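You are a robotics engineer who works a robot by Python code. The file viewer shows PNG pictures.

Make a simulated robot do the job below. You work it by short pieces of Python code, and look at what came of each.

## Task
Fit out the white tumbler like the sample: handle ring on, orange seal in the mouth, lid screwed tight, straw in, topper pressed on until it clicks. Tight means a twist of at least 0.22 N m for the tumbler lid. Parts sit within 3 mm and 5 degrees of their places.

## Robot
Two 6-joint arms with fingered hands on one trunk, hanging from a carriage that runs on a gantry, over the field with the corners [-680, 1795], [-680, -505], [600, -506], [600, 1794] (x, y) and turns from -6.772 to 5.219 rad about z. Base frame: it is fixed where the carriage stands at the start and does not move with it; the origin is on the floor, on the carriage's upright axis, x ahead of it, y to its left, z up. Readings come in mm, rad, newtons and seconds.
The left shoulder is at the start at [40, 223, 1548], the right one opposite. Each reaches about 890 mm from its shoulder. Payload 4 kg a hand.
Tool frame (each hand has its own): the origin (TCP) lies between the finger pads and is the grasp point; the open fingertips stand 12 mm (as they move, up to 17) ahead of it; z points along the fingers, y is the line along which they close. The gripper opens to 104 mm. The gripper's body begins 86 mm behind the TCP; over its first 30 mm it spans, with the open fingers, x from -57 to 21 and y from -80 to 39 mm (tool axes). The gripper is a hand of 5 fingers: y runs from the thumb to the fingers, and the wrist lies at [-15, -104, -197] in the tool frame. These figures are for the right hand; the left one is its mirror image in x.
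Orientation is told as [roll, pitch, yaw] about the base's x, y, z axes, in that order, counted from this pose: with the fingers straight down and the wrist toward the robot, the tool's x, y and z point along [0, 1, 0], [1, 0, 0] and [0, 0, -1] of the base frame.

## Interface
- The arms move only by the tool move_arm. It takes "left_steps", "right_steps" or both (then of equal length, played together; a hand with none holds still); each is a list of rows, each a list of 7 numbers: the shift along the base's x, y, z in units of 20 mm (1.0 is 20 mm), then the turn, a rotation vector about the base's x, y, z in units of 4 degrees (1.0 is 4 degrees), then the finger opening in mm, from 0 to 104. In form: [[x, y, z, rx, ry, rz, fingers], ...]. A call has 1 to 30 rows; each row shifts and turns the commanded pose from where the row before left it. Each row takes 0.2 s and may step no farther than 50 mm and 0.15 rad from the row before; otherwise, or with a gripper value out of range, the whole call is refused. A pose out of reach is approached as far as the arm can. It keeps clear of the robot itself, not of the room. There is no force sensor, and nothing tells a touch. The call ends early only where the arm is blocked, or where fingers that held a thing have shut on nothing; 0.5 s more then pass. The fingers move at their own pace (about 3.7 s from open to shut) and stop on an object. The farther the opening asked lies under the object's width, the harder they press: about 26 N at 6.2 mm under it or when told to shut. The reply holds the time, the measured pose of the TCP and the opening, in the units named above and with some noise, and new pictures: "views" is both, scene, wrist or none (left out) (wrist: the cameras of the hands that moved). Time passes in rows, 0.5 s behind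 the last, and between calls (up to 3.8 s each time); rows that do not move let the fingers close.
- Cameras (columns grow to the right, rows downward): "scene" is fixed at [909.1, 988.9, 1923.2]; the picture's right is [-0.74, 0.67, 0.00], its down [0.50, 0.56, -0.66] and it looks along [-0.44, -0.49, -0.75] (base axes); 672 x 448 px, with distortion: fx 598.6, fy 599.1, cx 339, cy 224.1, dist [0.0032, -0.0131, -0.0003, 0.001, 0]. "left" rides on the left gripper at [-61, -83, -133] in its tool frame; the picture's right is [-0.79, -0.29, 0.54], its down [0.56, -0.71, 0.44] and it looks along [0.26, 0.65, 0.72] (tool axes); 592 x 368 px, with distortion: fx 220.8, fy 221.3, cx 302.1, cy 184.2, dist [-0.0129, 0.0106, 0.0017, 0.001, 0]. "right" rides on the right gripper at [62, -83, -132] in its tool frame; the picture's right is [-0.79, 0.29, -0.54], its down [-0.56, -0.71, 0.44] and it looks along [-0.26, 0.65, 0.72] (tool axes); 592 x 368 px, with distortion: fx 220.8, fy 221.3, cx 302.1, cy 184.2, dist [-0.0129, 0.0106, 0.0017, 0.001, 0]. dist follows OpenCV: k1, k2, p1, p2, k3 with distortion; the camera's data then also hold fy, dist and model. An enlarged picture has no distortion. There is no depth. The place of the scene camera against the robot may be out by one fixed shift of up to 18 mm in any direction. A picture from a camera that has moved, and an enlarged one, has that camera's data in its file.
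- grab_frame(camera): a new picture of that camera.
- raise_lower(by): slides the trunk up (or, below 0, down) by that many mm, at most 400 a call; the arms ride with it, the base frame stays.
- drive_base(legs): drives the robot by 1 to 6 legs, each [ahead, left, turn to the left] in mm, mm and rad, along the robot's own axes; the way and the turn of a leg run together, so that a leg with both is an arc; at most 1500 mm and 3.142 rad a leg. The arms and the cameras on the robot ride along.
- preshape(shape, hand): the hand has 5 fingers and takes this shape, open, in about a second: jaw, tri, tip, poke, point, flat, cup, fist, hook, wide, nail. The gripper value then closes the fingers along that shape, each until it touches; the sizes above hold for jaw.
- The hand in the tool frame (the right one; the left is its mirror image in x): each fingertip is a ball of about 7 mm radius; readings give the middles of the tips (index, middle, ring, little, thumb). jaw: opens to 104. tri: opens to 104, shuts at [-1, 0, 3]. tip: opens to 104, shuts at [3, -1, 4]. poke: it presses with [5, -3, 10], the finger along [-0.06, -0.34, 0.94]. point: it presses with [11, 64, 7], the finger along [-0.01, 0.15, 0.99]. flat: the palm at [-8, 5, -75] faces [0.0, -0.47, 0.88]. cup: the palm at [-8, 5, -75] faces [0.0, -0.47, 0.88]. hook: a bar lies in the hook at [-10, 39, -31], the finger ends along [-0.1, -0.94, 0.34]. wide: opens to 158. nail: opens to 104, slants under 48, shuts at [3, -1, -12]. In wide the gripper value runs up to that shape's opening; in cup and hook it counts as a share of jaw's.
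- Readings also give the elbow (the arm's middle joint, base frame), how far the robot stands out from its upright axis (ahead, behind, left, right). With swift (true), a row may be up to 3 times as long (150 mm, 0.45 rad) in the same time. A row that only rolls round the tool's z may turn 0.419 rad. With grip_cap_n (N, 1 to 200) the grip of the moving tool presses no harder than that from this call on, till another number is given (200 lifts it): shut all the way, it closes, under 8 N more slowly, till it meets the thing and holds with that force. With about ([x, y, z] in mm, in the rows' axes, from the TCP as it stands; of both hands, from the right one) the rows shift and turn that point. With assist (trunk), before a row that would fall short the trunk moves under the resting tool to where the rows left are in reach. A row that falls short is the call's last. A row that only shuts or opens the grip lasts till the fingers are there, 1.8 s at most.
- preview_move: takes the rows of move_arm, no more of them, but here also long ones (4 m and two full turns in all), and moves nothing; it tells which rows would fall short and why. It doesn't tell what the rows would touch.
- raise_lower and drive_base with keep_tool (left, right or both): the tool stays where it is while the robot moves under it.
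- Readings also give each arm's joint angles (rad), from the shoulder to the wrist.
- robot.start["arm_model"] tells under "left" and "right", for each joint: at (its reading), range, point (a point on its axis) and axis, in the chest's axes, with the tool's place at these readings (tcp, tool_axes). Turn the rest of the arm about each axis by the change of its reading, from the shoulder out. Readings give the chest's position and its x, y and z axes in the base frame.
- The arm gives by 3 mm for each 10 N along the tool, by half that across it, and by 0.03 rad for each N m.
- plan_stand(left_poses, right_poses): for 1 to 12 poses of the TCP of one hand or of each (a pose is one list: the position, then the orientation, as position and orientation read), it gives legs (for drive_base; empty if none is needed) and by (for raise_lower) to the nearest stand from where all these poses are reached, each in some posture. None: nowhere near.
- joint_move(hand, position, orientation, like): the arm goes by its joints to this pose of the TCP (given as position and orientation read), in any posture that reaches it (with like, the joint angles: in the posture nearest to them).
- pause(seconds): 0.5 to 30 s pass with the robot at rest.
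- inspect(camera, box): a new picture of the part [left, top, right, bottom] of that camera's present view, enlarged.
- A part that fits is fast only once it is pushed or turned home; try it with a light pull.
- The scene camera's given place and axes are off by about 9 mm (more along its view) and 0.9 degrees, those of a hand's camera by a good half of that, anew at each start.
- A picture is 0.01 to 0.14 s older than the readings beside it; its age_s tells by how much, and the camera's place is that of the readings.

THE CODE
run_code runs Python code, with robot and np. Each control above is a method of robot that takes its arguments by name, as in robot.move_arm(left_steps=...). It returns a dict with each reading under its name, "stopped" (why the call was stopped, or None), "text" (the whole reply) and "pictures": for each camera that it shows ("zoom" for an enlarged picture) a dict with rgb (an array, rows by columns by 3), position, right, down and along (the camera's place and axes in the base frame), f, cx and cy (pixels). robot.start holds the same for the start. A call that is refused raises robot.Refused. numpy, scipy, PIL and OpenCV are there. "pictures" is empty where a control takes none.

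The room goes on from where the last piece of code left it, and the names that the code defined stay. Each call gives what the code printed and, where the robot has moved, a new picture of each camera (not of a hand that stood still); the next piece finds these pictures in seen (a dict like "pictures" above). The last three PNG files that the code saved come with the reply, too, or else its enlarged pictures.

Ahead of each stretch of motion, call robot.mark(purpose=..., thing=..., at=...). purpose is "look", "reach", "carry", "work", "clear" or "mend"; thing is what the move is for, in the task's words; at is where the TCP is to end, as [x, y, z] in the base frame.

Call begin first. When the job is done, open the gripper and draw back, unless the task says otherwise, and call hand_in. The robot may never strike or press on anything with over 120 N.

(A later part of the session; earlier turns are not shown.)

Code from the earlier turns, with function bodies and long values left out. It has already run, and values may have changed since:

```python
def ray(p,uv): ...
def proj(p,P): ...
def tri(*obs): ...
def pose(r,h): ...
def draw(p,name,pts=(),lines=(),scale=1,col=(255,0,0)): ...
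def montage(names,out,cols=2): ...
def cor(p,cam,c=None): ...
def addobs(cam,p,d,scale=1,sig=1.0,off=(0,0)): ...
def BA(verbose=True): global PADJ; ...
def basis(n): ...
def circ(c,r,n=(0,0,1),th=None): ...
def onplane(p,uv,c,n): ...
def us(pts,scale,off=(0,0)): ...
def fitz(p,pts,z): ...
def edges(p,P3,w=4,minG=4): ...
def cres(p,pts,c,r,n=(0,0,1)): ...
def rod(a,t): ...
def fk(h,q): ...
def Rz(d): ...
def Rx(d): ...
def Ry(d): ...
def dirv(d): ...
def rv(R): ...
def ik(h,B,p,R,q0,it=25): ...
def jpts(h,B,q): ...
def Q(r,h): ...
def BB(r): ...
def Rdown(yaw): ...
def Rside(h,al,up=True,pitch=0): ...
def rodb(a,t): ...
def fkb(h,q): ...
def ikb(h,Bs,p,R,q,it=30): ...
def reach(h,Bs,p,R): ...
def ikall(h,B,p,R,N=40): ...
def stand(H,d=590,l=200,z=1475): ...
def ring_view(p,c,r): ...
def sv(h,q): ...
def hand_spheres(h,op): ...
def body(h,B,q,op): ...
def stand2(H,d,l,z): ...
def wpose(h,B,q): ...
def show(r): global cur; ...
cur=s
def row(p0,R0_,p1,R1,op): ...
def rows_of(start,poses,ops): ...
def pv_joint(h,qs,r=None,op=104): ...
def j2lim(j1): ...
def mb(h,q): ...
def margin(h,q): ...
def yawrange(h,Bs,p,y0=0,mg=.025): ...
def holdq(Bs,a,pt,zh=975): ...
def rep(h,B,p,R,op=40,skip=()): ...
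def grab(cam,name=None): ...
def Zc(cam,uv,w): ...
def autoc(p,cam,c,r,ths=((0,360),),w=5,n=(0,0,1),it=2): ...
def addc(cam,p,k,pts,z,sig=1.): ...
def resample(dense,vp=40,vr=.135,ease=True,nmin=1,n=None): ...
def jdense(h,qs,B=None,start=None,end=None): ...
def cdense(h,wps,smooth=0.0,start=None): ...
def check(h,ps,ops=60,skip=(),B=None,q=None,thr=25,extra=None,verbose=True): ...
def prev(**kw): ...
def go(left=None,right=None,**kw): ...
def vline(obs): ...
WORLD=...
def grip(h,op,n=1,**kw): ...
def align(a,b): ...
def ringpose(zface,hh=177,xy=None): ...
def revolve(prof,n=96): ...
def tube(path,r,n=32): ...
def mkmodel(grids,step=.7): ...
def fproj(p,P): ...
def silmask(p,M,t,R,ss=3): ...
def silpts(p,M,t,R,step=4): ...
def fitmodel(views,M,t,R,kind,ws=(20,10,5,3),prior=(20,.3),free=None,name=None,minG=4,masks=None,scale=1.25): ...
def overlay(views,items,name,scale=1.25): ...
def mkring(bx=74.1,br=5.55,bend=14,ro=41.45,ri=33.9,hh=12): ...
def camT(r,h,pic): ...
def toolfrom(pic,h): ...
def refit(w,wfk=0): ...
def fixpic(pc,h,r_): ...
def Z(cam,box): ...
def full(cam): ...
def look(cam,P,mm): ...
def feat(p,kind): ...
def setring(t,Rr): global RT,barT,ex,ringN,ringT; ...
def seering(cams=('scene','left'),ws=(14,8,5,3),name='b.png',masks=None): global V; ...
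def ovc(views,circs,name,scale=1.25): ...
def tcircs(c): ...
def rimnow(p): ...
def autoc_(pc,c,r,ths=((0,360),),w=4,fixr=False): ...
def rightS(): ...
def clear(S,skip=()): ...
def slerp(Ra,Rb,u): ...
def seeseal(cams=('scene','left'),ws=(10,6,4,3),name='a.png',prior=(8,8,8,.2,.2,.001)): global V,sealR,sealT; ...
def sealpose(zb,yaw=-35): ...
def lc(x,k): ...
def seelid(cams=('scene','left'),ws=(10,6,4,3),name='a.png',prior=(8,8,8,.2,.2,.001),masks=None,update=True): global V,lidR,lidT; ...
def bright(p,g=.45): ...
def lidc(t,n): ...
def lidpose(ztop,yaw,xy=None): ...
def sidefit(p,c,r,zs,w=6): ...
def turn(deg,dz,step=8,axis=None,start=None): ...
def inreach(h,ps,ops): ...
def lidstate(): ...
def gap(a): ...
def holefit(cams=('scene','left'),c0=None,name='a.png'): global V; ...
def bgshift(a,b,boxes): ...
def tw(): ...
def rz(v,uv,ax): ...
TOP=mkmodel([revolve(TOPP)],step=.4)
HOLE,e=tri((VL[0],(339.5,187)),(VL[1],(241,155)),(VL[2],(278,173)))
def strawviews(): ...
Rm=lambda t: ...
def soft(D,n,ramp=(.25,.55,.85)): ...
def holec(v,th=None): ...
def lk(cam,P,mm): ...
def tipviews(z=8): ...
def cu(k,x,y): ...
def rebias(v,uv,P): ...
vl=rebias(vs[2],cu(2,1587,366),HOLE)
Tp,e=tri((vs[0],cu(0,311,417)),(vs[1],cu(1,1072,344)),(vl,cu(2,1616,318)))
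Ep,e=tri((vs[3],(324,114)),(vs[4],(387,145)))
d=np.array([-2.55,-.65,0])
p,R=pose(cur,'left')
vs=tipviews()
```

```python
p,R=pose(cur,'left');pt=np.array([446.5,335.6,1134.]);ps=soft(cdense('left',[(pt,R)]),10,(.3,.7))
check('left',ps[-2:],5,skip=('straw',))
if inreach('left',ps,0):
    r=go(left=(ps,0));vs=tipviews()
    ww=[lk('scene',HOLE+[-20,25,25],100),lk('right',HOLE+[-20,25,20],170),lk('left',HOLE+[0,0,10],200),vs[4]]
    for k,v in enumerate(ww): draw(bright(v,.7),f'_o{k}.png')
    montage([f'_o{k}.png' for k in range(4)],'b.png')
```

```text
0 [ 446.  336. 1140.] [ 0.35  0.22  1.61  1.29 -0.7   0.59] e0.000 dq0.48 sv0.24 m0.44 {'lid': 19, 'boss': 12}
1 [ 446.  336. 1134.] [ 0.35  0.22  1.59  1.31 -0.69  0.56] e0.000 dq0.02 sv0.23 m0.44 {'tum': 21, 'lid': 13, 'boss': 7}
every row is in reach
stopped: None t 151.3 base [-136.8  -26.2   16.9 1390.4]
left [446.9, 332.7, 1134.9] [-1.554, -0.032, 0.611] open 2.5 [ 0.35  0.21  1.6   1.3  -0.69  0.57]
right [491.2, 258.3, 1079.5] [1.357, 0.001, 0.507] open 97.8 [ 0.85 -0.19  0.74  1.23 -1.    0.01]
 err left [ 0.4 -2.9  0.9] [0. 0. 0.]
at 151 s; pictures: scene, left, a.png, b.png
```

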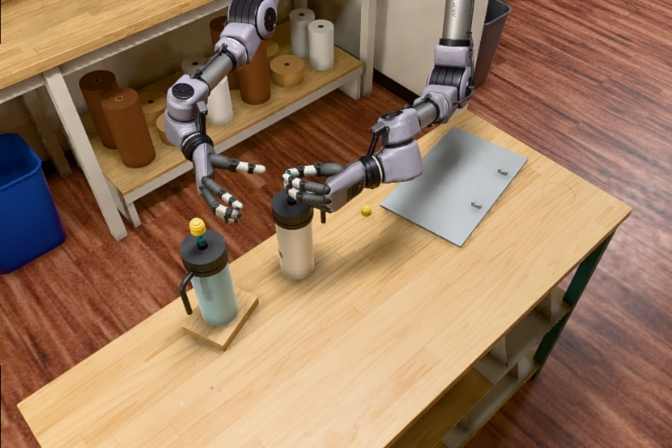

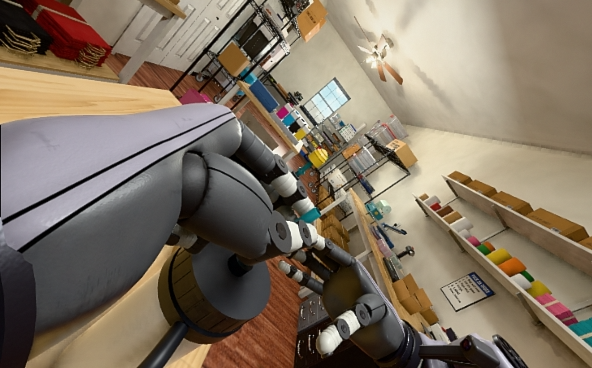

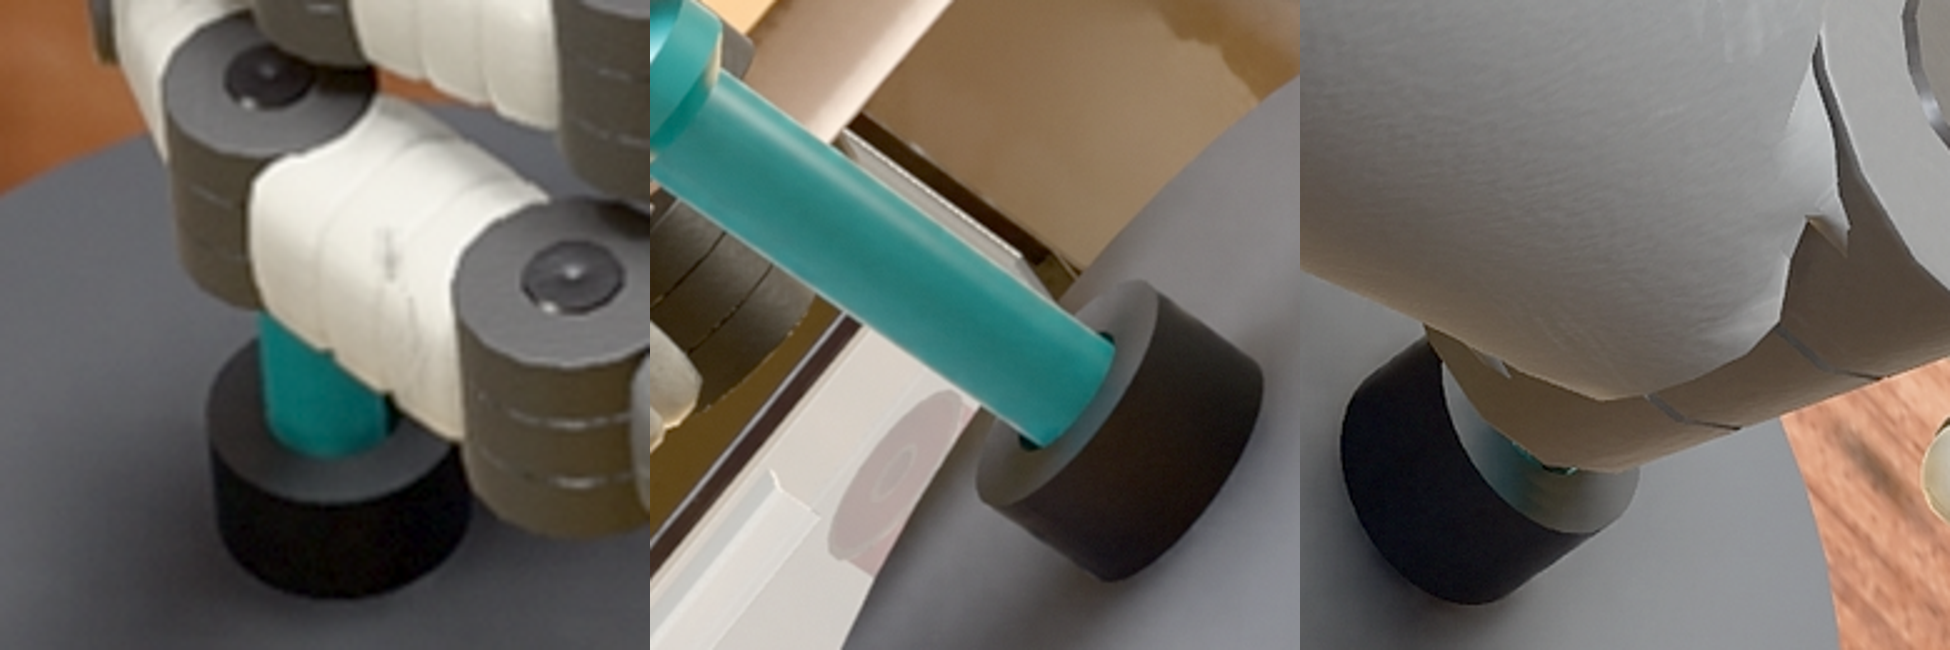

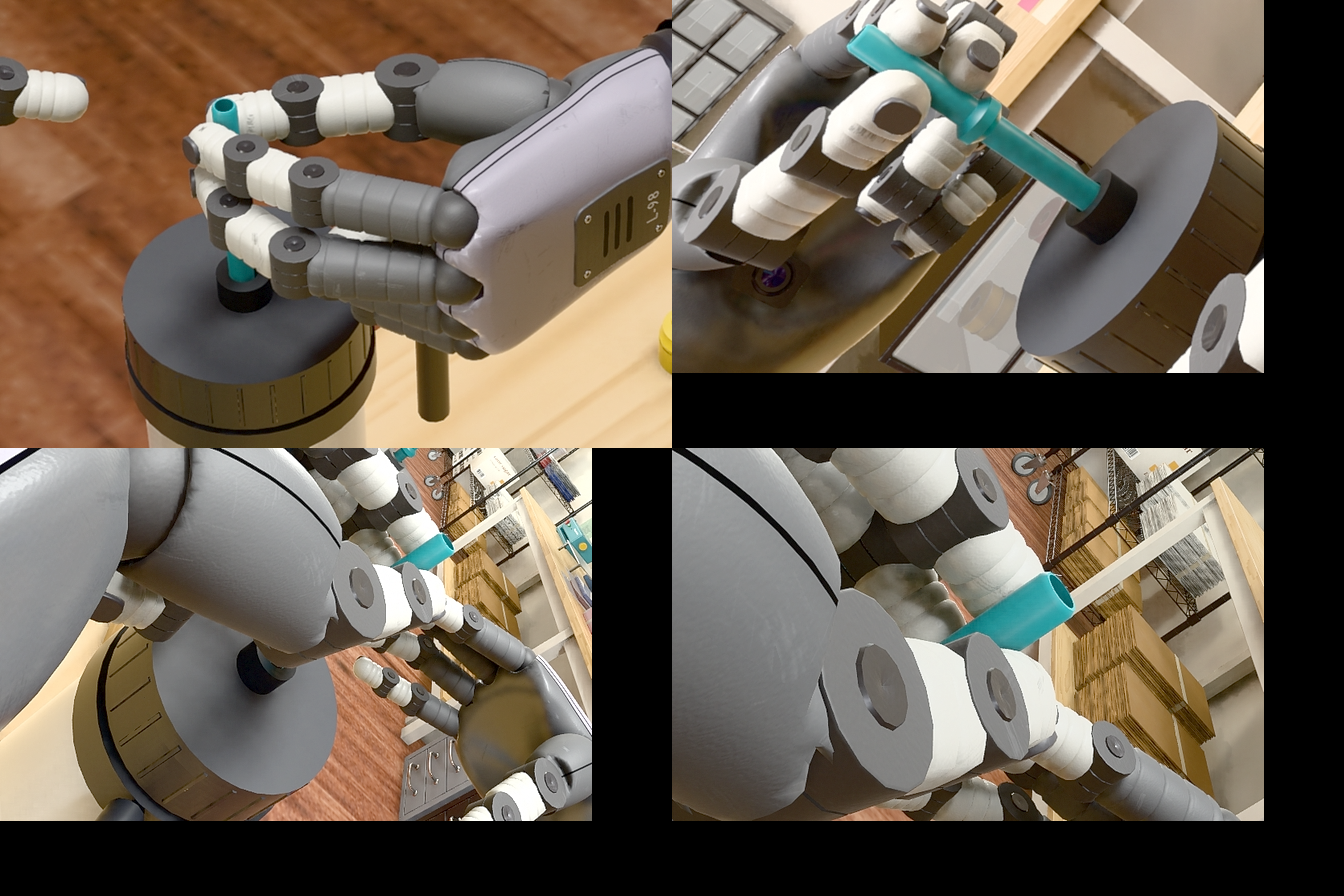

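```python
p,R=pose(cur,'left');X,e=tri((ww[1],(263,225)),(ww[2],(165,172)));print('DIP',R.T@(X-p),e,np.linalg.norm((X-HOLE)[:2]),X[2])
w2=[lk('right',p+R@[45,10,-45],70),lk('left',p+R@[45,0,-50],60),lk('scene',p+R@[45,20,-50],60)]
for k,v in enumerate(w2): draw(bright(v,.55),f'_o{k}.png',lines=[proj(v,circ(HOLE[0],HOLE[1],z,40.1)) for z in (1082,)] if False else [proj(v,np.array([np.r_[(HOLE+40.1*dirv(a))[:2],1082] for a in range(40,200,5)]))],scale=1.3)
montage([f'_o{k}.png' for k in range(3)],'a.png')
```

```text
DIP [ 41.17  -9.95 -53.21] [2.1, 2.1] 53.576429359666115 1094.331207439108
at 151 s; pictures: a.png
```

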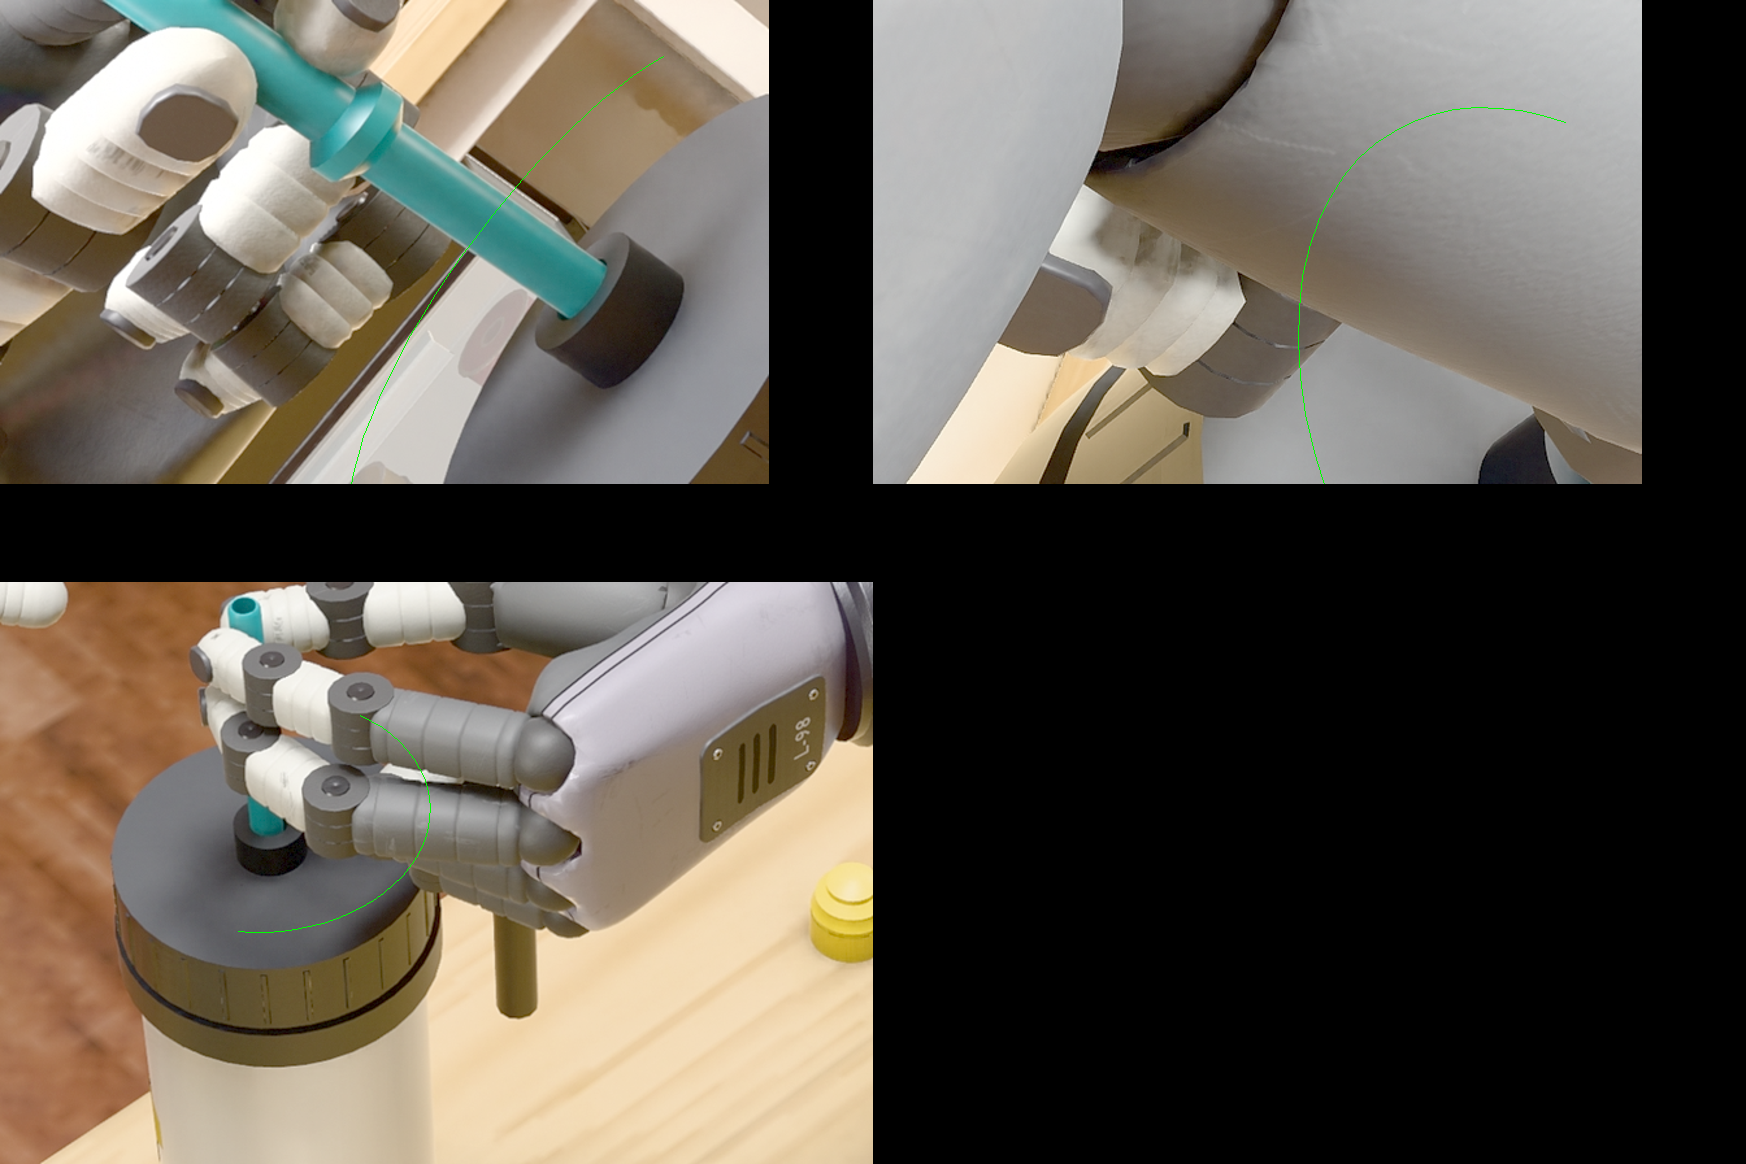

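```python
def tang(v,uv,inside):
    o,d=ray(v,uv);n=np.array([d[1],-d[0]]);n/=np.linalg.norm(n);o2,d2=ray(v,inside)
    if n@d2[:2]<0:n=-n
    return n,n@o[:2]
a=us([(243,380),(270,345)],1.3);b=us([(1305,362),(1250,330)],1.3,(873,0))
n1,c1=tang(w2[0],*a);n2,c2=tang(w2[1],*b)
for rr in (6,7,8):
    C=np.linalg.solve([n1,n2],[c1+rr,c2+rr]);print(rr,C,R.T@(np.r_[C,1090]-p),np.linalg.norm(C-HOLE[:2])-rr)
print(rz(w2[0],us([(275,407)],1.3)[0],C))
print('collar',rz(w2[0],us([(358,131)],1.3)[0],HOLE),'top',rz(ww[1],(187,37),HOLE),'boss',rz(w2[0],us([(581,288)],1.3)[0],HOLE))
```

```text
6 [411.21 372.84] [ 45.57  -7.63 -52.6 ] 46.6869384244147
7 [412.01 373.73] [ 45.61  -6.47 -52.86] 45.82031291052923
8 [412.82 374.62] [ 45.65  -5.31 -53.13] 44.980274878722554
(np.float64(8.84), np.float64(1089.05))
collar (np.float64(-0.14), np.float64(1115.31)) top (np.float64(0.15), np.float64(1150.56)) boss (np.float64(-0.07), np.float64(1078.72))
at 151 s; pictures: none, as the robot has not moved
```

```python
p,R=pose(cur,'left');robot.mark(purpose='carry',thing='straw',at=[447,334,1107])
r=go(left=([(p+np.array([-.2,.9,0])*min(1,z/12)-[0,0,z],R) for z in (4,11,18,23,26.5,28.5)],0));print(r['left_fingertips'])
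def st():
    p,R=pose(cur,'left');ww=[lk('scene',HOLE+[0,0,25],100),lk('right',HOLE+[0,0,25],100),lk('left',HOLE+[0,0,10],200),lk('left',p,90)]
    for k,v in enumerate(ww): draw(bright(v,.7),f'_o{k}.png',pts=proj(v,[HOLE+[0,0,z] for z in (0,9.7,45.0)]) if k<2 else ())
    montage([f'_o{k}.png' for k in range(4)],'b.png');return ww
ww=st()
```

```text
stopped: None t 153.0 base [-136.8  -26.2   16.9 1390.3]
left [445.5, 334.8, 1107.5] [-1.554, -0.032, 0.611] open 2.4 [ 0.35  0.22  1.53  1.4  -0.68  0.45]
right [491.1, 258.3, 1079.5] [1.357, 0.001, 0.507] open 97.8 [ 0.85 -0.19  0.74  1.23 -1.    0.01]
 err left [-1.2  1.2  1.1] [0. 0. 0.]
[[-5.6, 7.2, 3.6], [10.3, 7.4, 4.0], [27.3, -4.9, -63.4], [43.1, -8.5, -69.3], [0.1, -10.3, 3.3]]
at 153 s; pictures: scene, left, b.png
```

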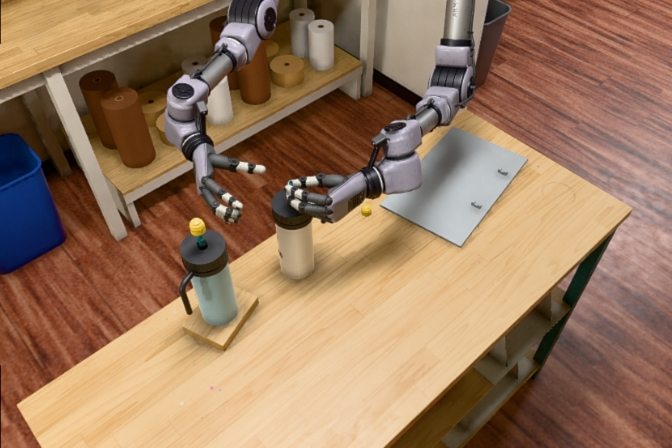

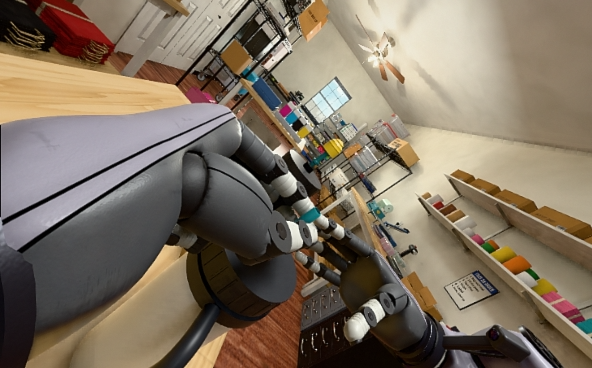

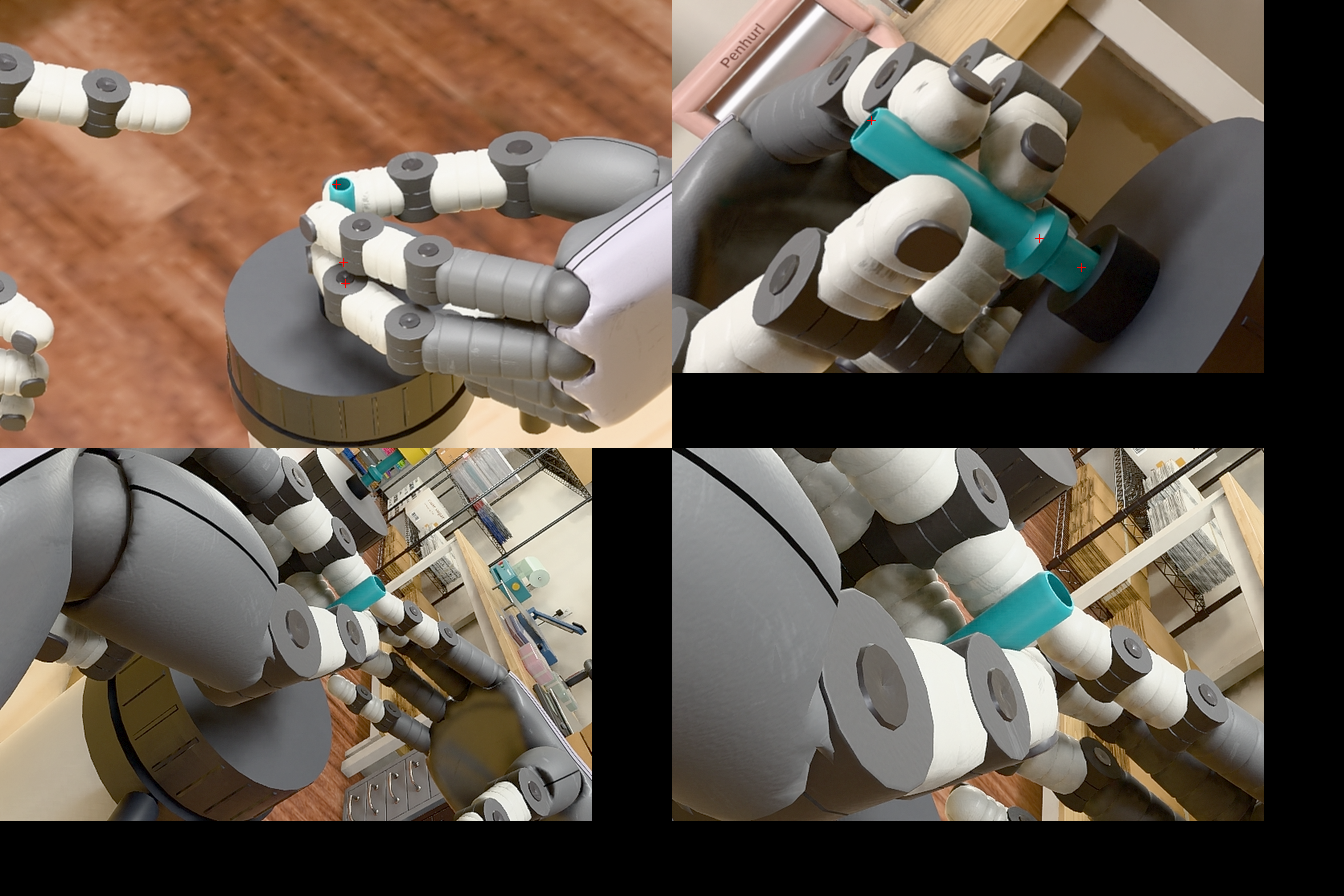

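```python
p,R=pose(cur,'left');robot.mark(purpose='work',thing='straw',at=[447,335,1105])
r=go(left=([(p+[1.3,-.3,-.5],R),(p+[1.3,-.3,-2.5],R)],0));print(r['left_fingertips']);w0=ww;ww=st()
print(bgshift(w0[3],ww[3],[(360,125,400,170)]))
```

```text
stopped: None t 153.7 base [-136.6  -26.1   16.9 1390.4]
left [447.2, 335.7, 1107.5] [-1.554, -0.032, 0.611] open 2.4 [ 0.35  0.21  1.52  1.4  -0.68  0.45]
right [491.4, 258.4, 1079.7] [1.357, 0.001, 0.507] open 97.8 [ 0.85 -0.19  0.74  1.23 -1.    0.01]
 err left [0.4 1.2 2.5] [0. 0. 0.]
[[-5.6, 7.2, 3.6], [10.3, 7.4, 4.0], [27.3, -4.9, -63.4], [43.1, -8.5, -69.3], [0.1, -10.3, 3.3]]
[(np.float32(3.74), np.float32(-1.91), 0.96)]
at 154 s; pictures: scene, b.png
```

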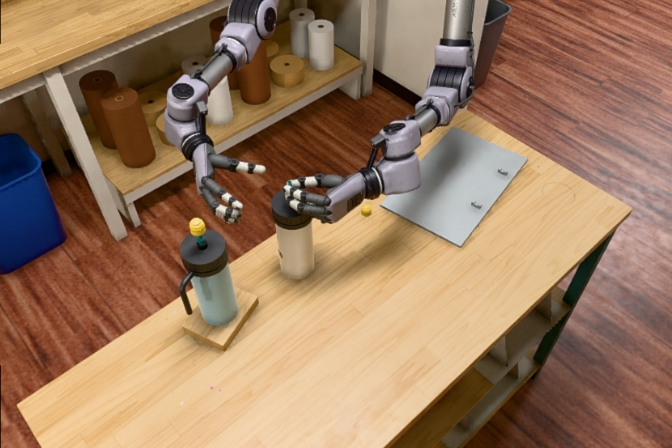

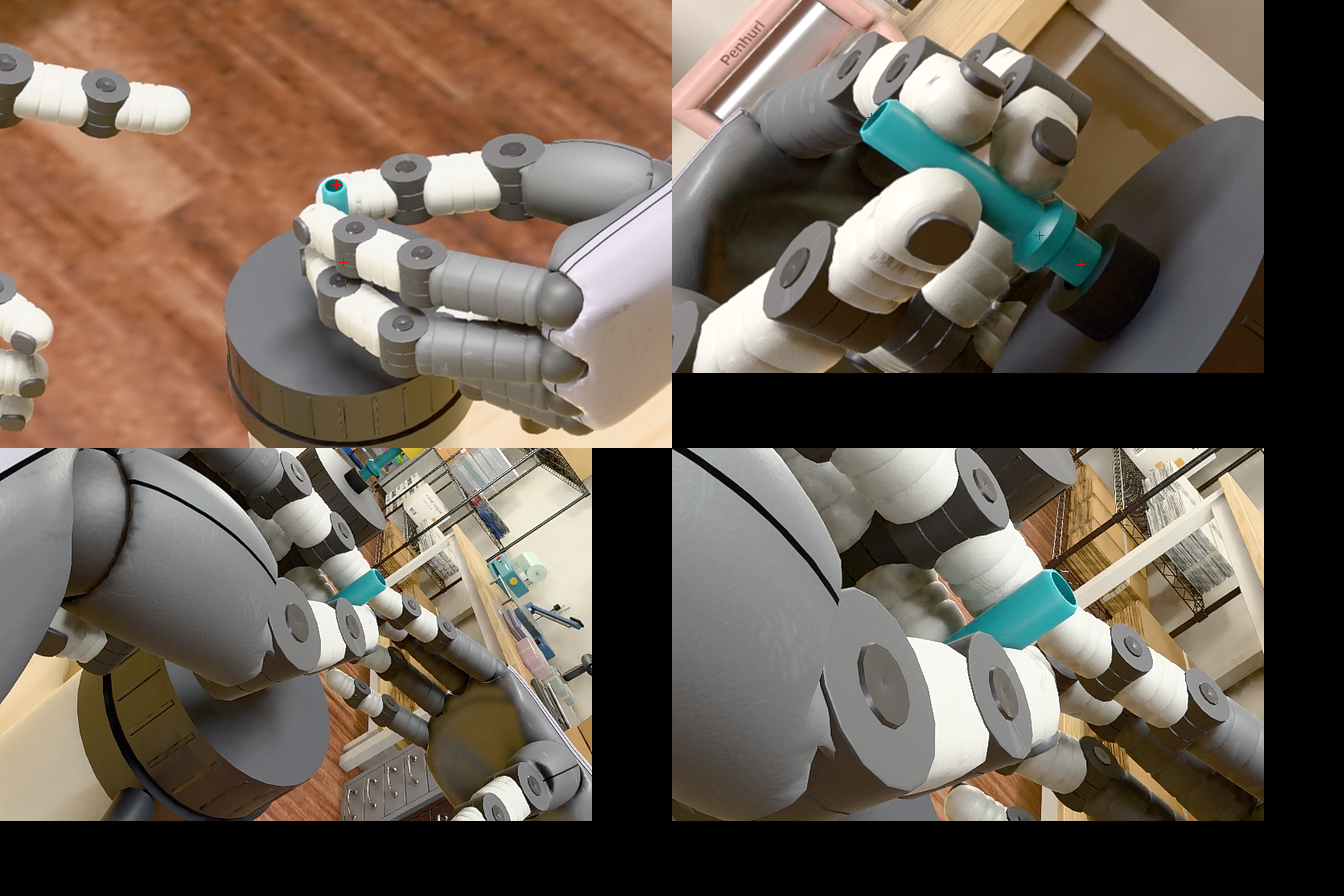

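```python
robot.mark(purpose='clear',thing='straw',at=[415,380,1112])
r=grip('left',14);ww=st()
p,R=pose(cur,'left');B=BB(cur);WORLD['strawup']=(446.6,333.8,6.3,1078,1124)
hx=np.array([446.6,333.8,0]);WORLD['bar']=(*(hx+74.5*dirv(177))[:2],6,955,1043);WORLD['arm']=(*(hx+56*dirv(177))[:2],12,1031,1043)
YT=-30;ptop=np.array([222.9,321.2,874.0])-Rdown(YT)@[1,0,0]
D=cdense('left',[(p-R[:,2]*60+[0,0,6],R),([290,385,1050],slerp(R,Rdown(YT),.55)),(ptop+[0,0,45],Rdown(YT))],smooth=45)
ps=soft(D,22,(.35,.75));ops=np.r_[14,14,20,[44]*(len(ps)-3)]
check('left',ps,ops,skip=('straw',),thr=40);print(inreach('left',ps,ops));print(np.abs(np.array(rows_of(pose(cur,'left'),ps,ops))).max(0))
```

```text
stopped: None t 155.2 base [-136.7  -26.2   16.9 1390.4]
left [446.7, 335.9, 1105.8] [-1.554, -0.032, 0.611] open 12.8 [ 0.35  0.21  1.52  1.4  -0.68  0.44]
right [491.3, 258.3, 1079.6] [1.357, 0.001, 0.507] open 97.8 [ 0.85 -0.19  0.74  1.23 -1.    0.01]
[[-6.9, 15.1, 3.8], [10.7, 12.8, 3.7], [26.2, -6.9, -55.7], [42.1, -9.7, -62.8], [0.3, -14.9, 2.9]]
0 [ 440.  345. 1107.] [ 0.34  0.25  1.53  1.44 -0.68  0.44] e0.000 dq0.04 sv0.22 m0.46 {'tum': -7, 'ring': 10, 'lid': -8, 'boss': 4, 'strawup': 1}
1 [ 427.  364. 1110.] [ 0.32  0.31  1.54  1.51 -0.68  0.43] e0.000 dq0.07 sv0.21 m0.52 {'tum': 8, 'ring': 16, 'lid': 5, 'boss': 23, 'strawup': 20}
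2 [ 404.  381. 1107.] [ 0.3   0.4   1.55  1.59 -0.72  0.36] e0.000 dq0.09 sv0.23 m0.60 {'tum': 27, 'ring': 36, 'lid': 20}
3 [ 391.  385. 1102.] [ 0.29  0.44  1.56  1.61 -0.76  0.3 ] e0.000 dq0.06 sv0.24 m0.64 {'tum': 35, 'lid': 30}
4 [ 379.  385. 1096.] [ 0.28  0.47  1.58  1.61 -0.81  0.25] e0.000 dq0.06 sv0.26 m0.67 {'tum': 39, 'lid': 32}
5 [ 367.  385. 1090.] [ 0.27  0.5   1.59  1.61 -0.86  0.2 ] e0.000 dq0.05 sv0.27 m0.70 {'lid': 35}
6 [ 355.  385. 1083.] [ 0.26  0.52  1.61  1.59 -0.91  0.15] e0.000 dq0.05 sv0.29 m0.72 {}
7 [ 343.  385. 1077.] [ 0.25  0.54  1.64  1.57 -0.95  0.1 ] e0.000 dq0.05 sv0.30 m0.74 {}
8 [ 332.  385. 1072.] [ 0.24  0.56  1.66  1.55 -0.99  0.06] e0.000 dq0.04 sv0.32 m0.76 {}
9 [ 320.  385. 1066.] [ 0.23  0.58  1.69  1.52 -1.03  0.02] e0.000 dq0.04 sv0.33 m0.78 {}
10 [ 308.  385. 1059.] [ 0.22  0.59  1.72  1.49 -1.07 -0.02] e0.000 dq0.04 sv0.34 m0.79 {}
11 [ 297.  383. 1051.] [ 0.2   0.59  1.75  1.44 -1.11 -0.06] e0.000 dq0.04 sv0.36 m0.76 {}
12 [ 287.  379. 1040.] [ 0.18  0.58  1.79  1.39 -1.15 -0.1 ] e0.000 dq0.06 sv0.37 m0.73 {}
13 [ 279.  374. 1028.] [ 0.17  0.56  1.82  1.32 -1.19 -0.15] e0.000 dq0.07 sv0.38 m0.70 {}
14 [ 271.  367. 1013.] [ 0.15  0.52  1.85  1.23 -1.24 -0.2 ] e0.000 dq0.08 sv0.39 m0.67 {}
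15 [263. 359. 997.] [ 0.13  0.47  1.87  1.14 -1.29 -0.26] e0.000 dq0.09 sv0.39 m0.64 {}
16 [255. 351. 982.] [ 0.11  0.42  1.9   1.04 -1.34 -0.33] e0.000 dq0.10 sv0.39 m0.61 {}
17 [247. 344. 966.] [ 0.08  0.36  1.92  0.94 -1.38 -0.4 ] e0.000 dq0.11 sv0.38 m0.56 {}
18 [239. 336. 952.] [ 0.06  0.29  1.94  0.83 -1.42 -0.48] e0.000 dq0.11 sv0.38 m0.49 {}
19 [231. 329. 936.] [ 0.04  0.22  1.95  0.71 -1.45 -0.58] e0.000 dq0.12 sv0.38 m0.42 {}
20 [225. 323. 924.] [ 0.02  0.16  1.96  0.62 -1.47 -0.66] e0.000 dq0.09 sv0.38 m0.36 {'topper': 31}
21 [222. 320. 919.] [ 0.01  0.13  1.96  0.58 -1.48 -0.7 ] e0.000 dq0.04 sv0.38 m0.33 {'topper': 27}
every row is in reach
True
[ 1.12  0.94  0.78  1.23  0.07  0.66 44.  ]
at 155 s; pictures: scene, left, b.png
```

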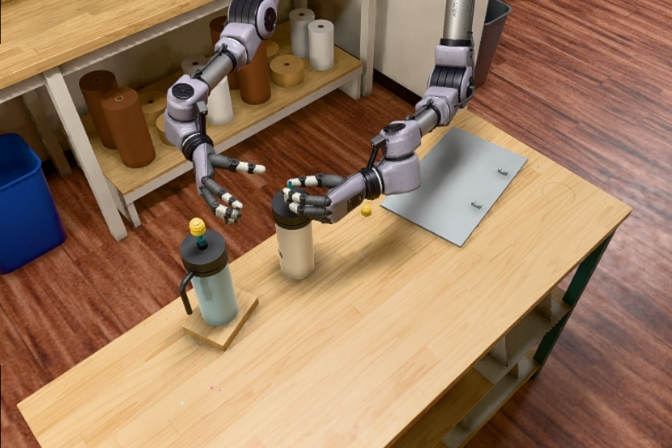

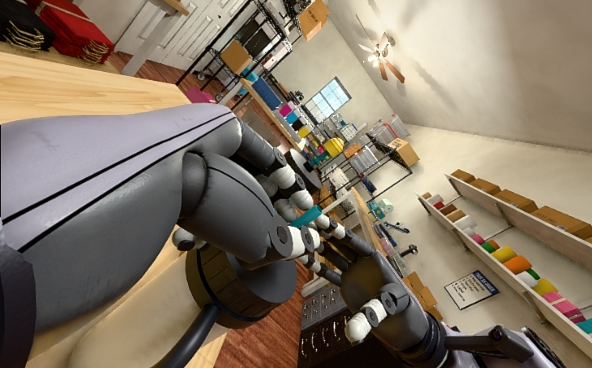

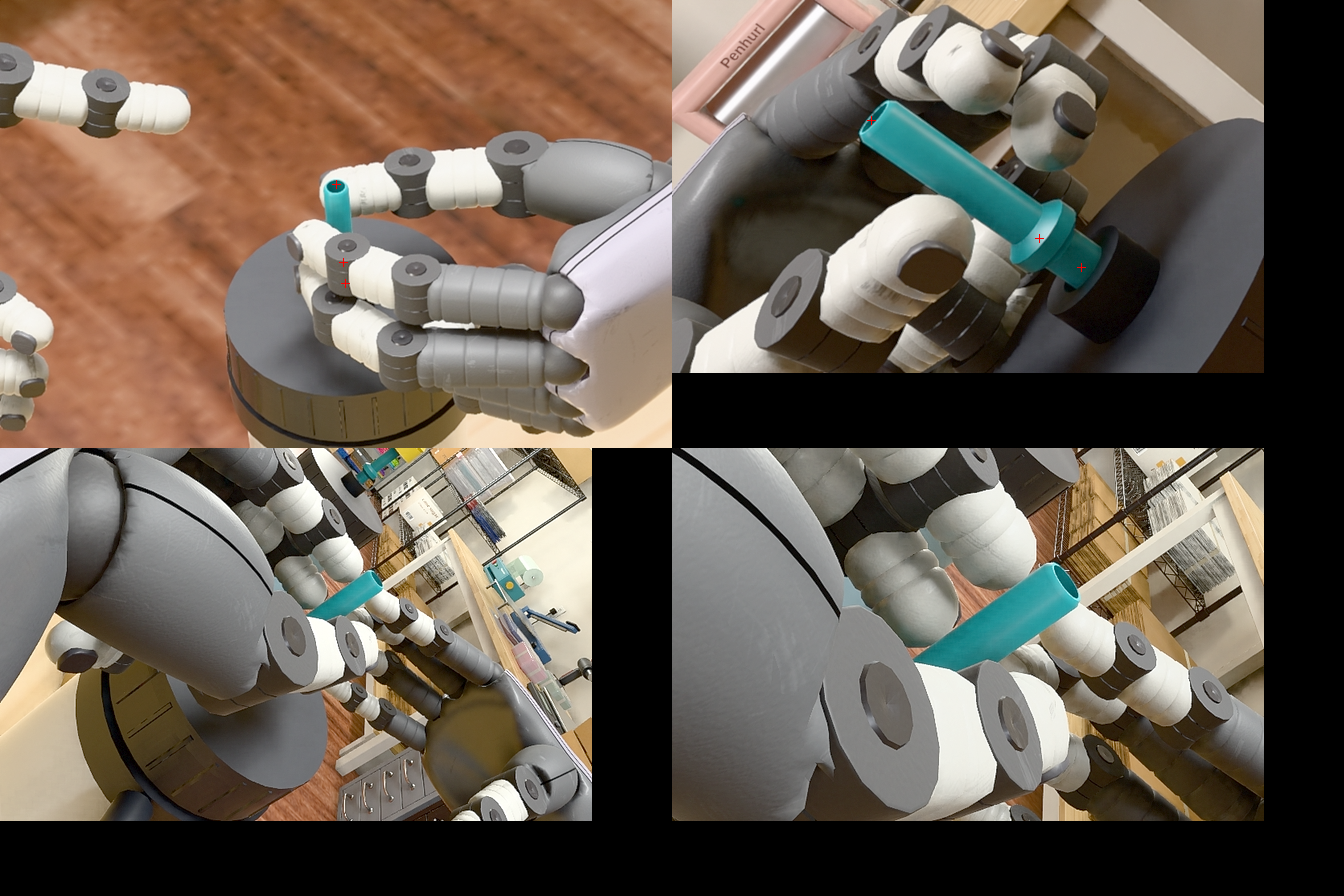

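```python
robot.mark(purpose='reach',thing='topper',at=[223,321,874])
ps=soft(D,17,(.2,.45,.75));ops=np.r_[14,14,24,[42]*(len(ps)-3)];print(np.abs(np.array(rows_of(pose(cur,'left'),ps,ops))).max(0))
r=go(left=(ps,ops));print(r['left_fingertips'])
vt=[look('scene',[222.9,321.2,872],100),look('left',[222.9,321.2,872],70)]
tt,Rt_=fitmodel(vt,TOP,[222.9,321.2,860.1],np.eye(3),'yellow',ws=(10,5,3),prior=(20,20,20,.002,.002,.002),name='a.png')
ww=[lk('scene',HOLE+[0,0,25],100),lk('right',HOLE+[0,0,25],100),look('left',HOLE+[0,0,25],100)];WS=ww
for k,v in enumerate(ww): draw(bright(v,.7),f'_o{k}.png',pts=proj(v,[HOLE+[0,0,z] for z in (0,9.7,45.0)]))
montage([f'_o{k}.png' for k in range(3)],'b.png')
```

```text
[ 1.22  1.04  1.12  1.79  0.11  0.96 42.  ]
stopped: None t 159.1 base [-136.8  -26.1   16.9 1390.4]
left [221.3, 320.9, 918.6] [0.003, -0.002, -0.53] open 39.3 [ 0.01  0.13  1.96  0.58 -1.48 -0.7 ]
right [491.2, 258.5, 1079.6] [1.357, 0.001, 0.507] open 97.8 [ 0.85 -0.19  0.74  1.23 -1.    0.01]
 err left [-1.1   0.57 -0.4 ] [ 0.09 -0.19 -0.37]
[[-7.8, 27.6, 4.4], [9.6, 28.1, 3.7], [26.0, -7.2, -55.4], [42.1, -9.7, -62.8], [-0.5, -28.5, 2.6]]
fit n [49, 119] med 0.86 t [221.43 321.73 858.81] axis [0.0484, 0.0004, 0.9988] tilt 2.77 sd [0.1  0.06 0.13] [0.13 0.42 0.11]
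at 159 s; pictures: scene, left, a.png, b.png
```

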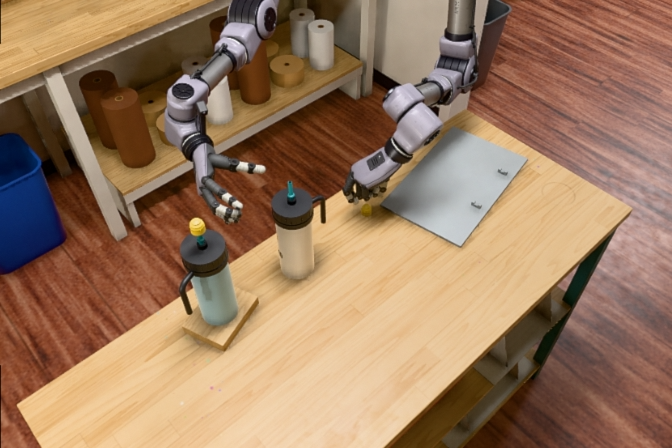

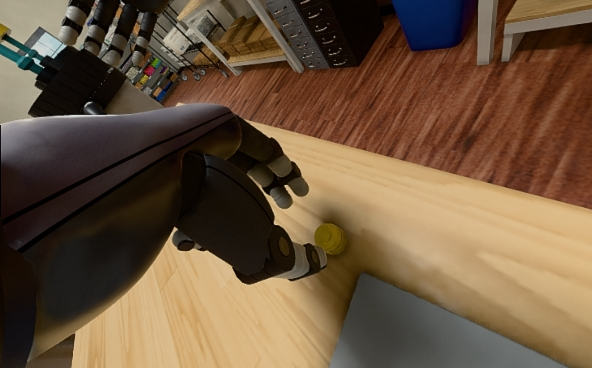

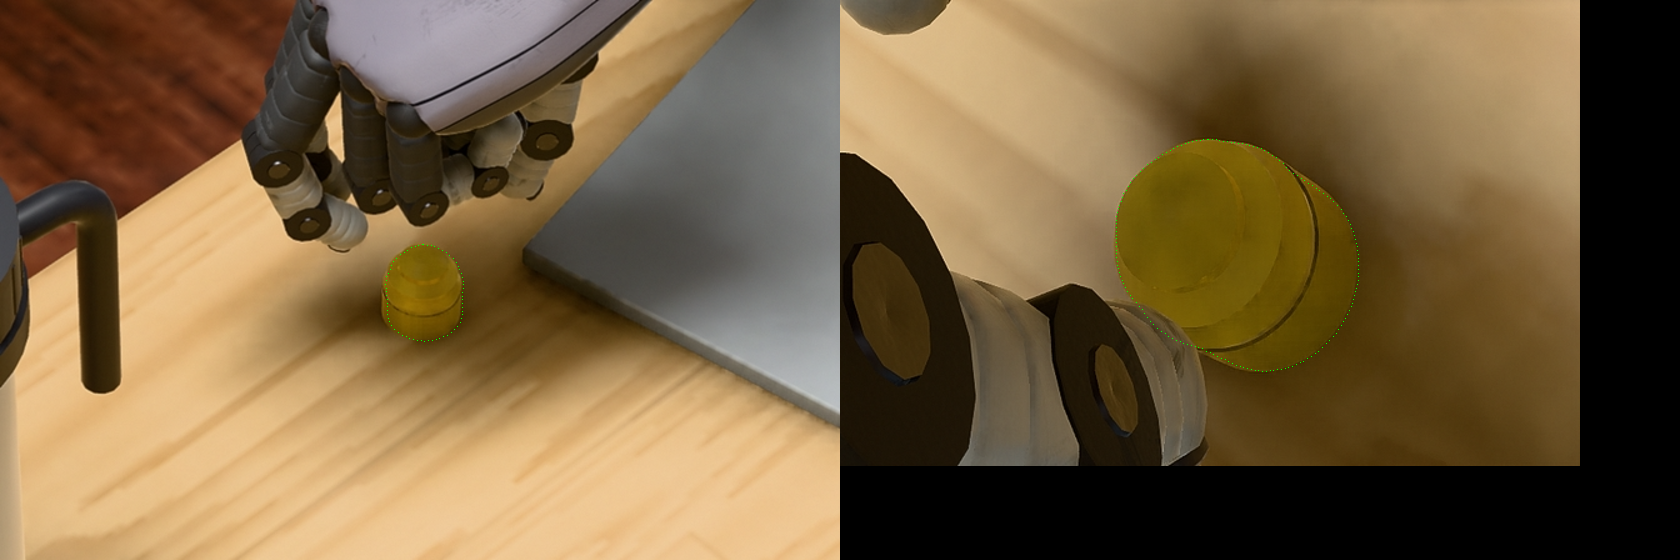

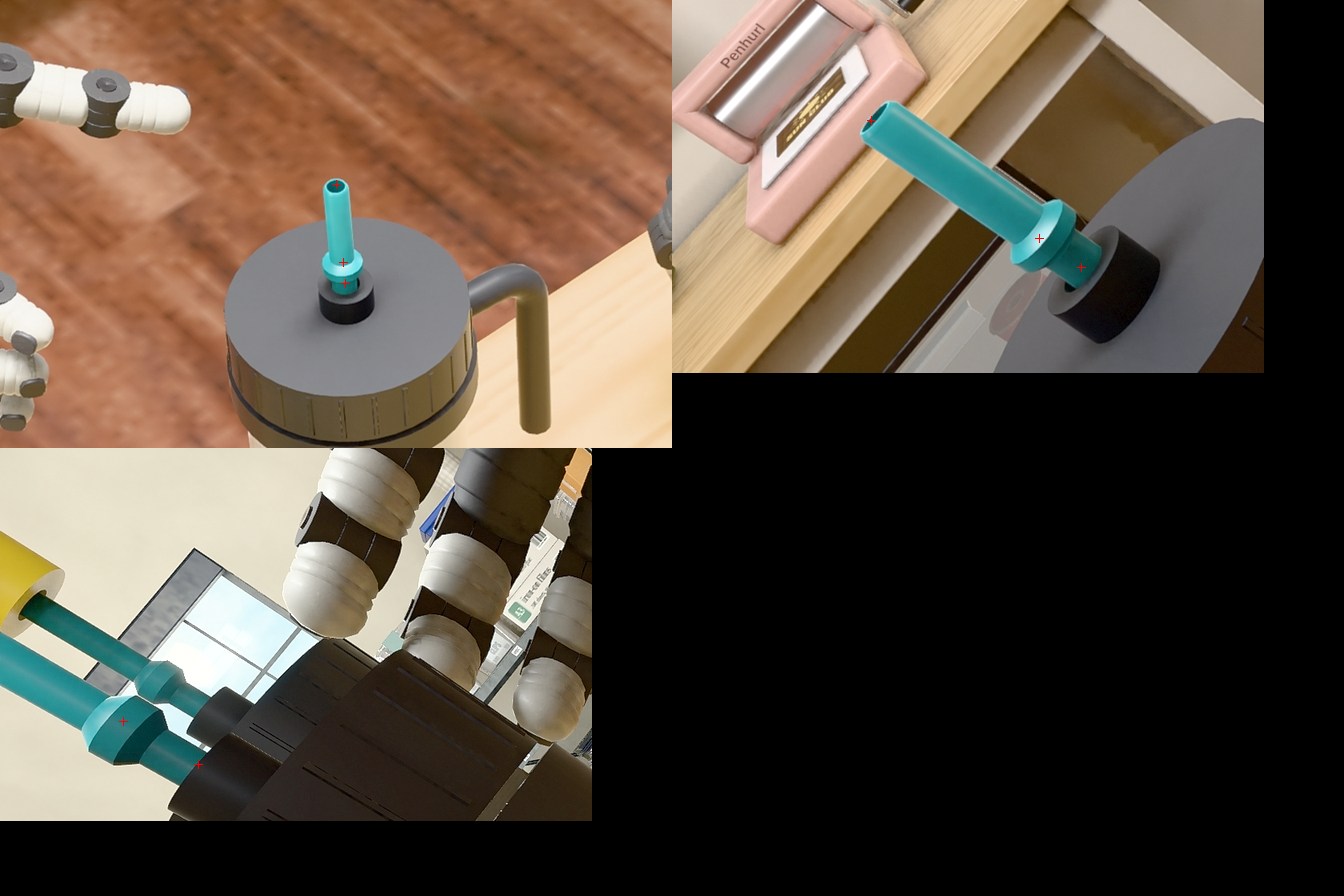

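```python
p,R=pose(cur,'left');pt=np.array([p[0]+.1,p[1]-.2,873.8])
r=go(left=(soft(cdense('left',[(pt,Rdown(YT))]),4,(.5,)),42))
p,R=pose(cur,'left')
vt=[look('scene',[222.9,321.2,872],100),look('left',p,70)]
def fitz0(views,t,z=None,name='a.png',**k):
    return fitmodel(views,TOP,t,np.eye(3),'yellow',ws=(10,5,3),prior=(20,20,20 if z is None else z,.3,.3,.3),name=name,**k)
tt,Rt_=fitz0(vt,[222.5,321.4,860.1]);print(R.T@(tt+Rt_[:,2]*11-p))
```

```text
stopped: None t 160.3 base [-136.8  -26.3   16.9 1390.4]
left [222.0, 317.4, 875.3] [-0.003, -0.002, -0.524] open 39.3 [-0.    0.11  1.84  0.56 -1.36 -0.78]
right [491.2, 258.3, 1079.5] [1.357, 0.001, 0.507] open 97.8 [ 0.85 -0.19  0.74  1.23 -1.    0.01]
 err left [ 0.6 -3.3  1.5] [-0.21 -0.01 -0.02]
fit n [31, 115] med 0.74 t [221.27 320.86 859.1 ] axis [0.1523, -0.0431, 0.9874] tilt 9.11 sd [0.15 0.07 0.2 ] [0.62 0.99 4.08]
[ 3.08 -0.69  5.33]
at 160 s; pictures: scene, left, a.png
```

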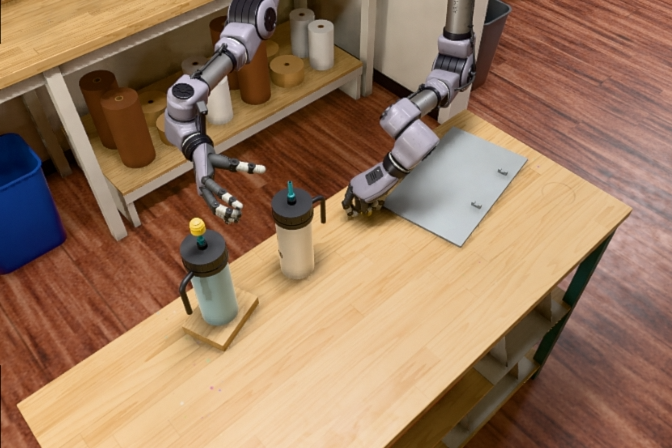

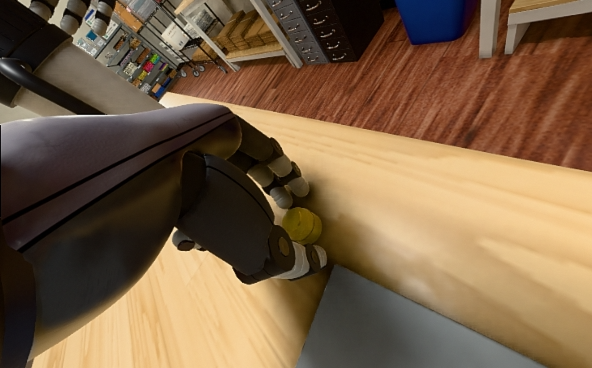

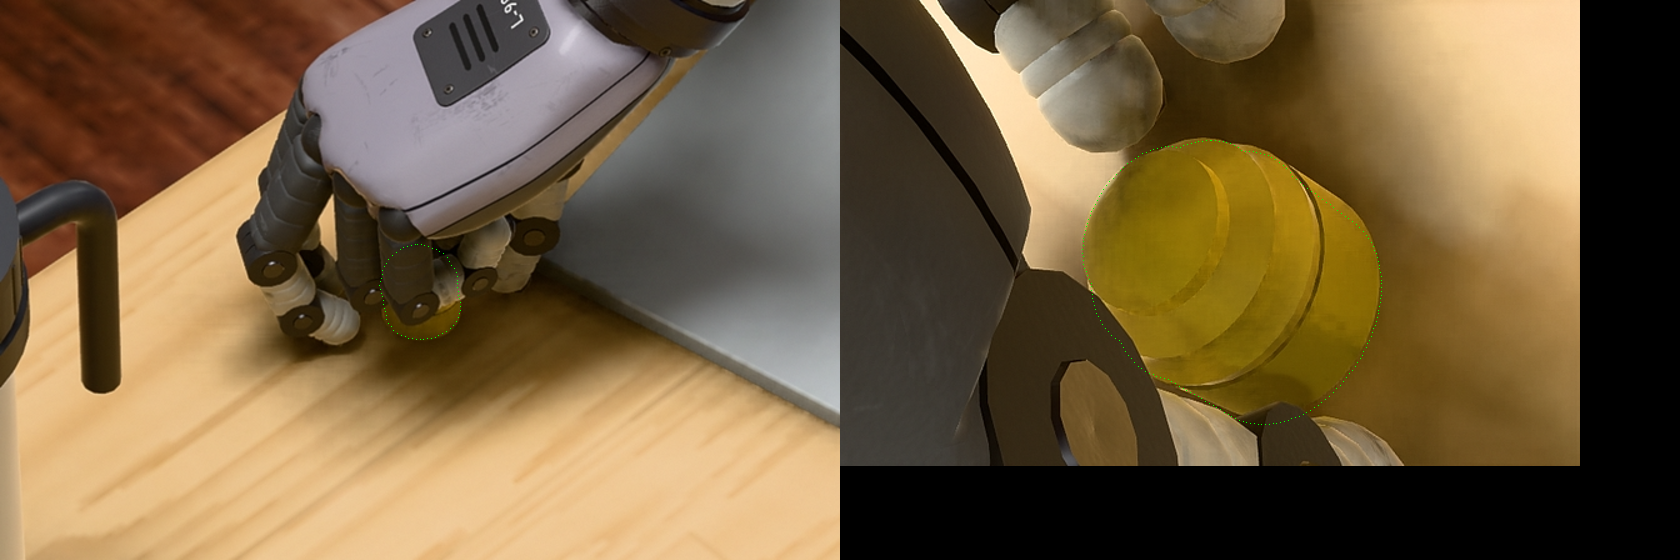

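```python
d=R@[1.7,0,.6]
r=robot.move_arm(left_steps=[list(d/20)+[0,0,0,42],[0,0,0,0,0,0,0],[0,0,0,0,0,0,0]],grip_cap_n=10);show(r);print(r['left_fingertips'])
p,R=pose(cur,'left');v=look('left',p,70)
def topov(v,t,A=np.eye(3),name='a.png',scale=2):
    L=[proj(v,np.array([t+A@np.r_[(rr*dirv(a))[:2],z] for a in range(0,361,6)])) for rr,z in ((12,0),(12,12),(11.1,18.7),(7.9,23.6))]
    draw(bright(v,.7),name,lines=L,scale=scale)
topov(v,np.r_[(p+R@[1.3,-1,0])[:2],860.1])
```

```text
stopped: None t 162.3 base [-136.7  -26.2   16.9 1390.4]
left [225.5, 320.5, 873.5] [-0.003, -0.002, -0.524] open 15.4 [ 0.    0.11  1.83  0.57 -1.36 -0.78]
right [491.3, 258.3, 1079.5] [1.357, 0.001, 0.507] open 97.8 [ 0.85 -0.19  0.74  1.23 -1.    0.01]
[[-7.1, 15.2, 3.5], [10.4, 12.7, 4.3], [26.4, -6.7, -62.1], [42.0, -9.9, -67.0], [-0.1, -17.4, 3.1]]
at 162 s; pictures: scene, left, a.png
```

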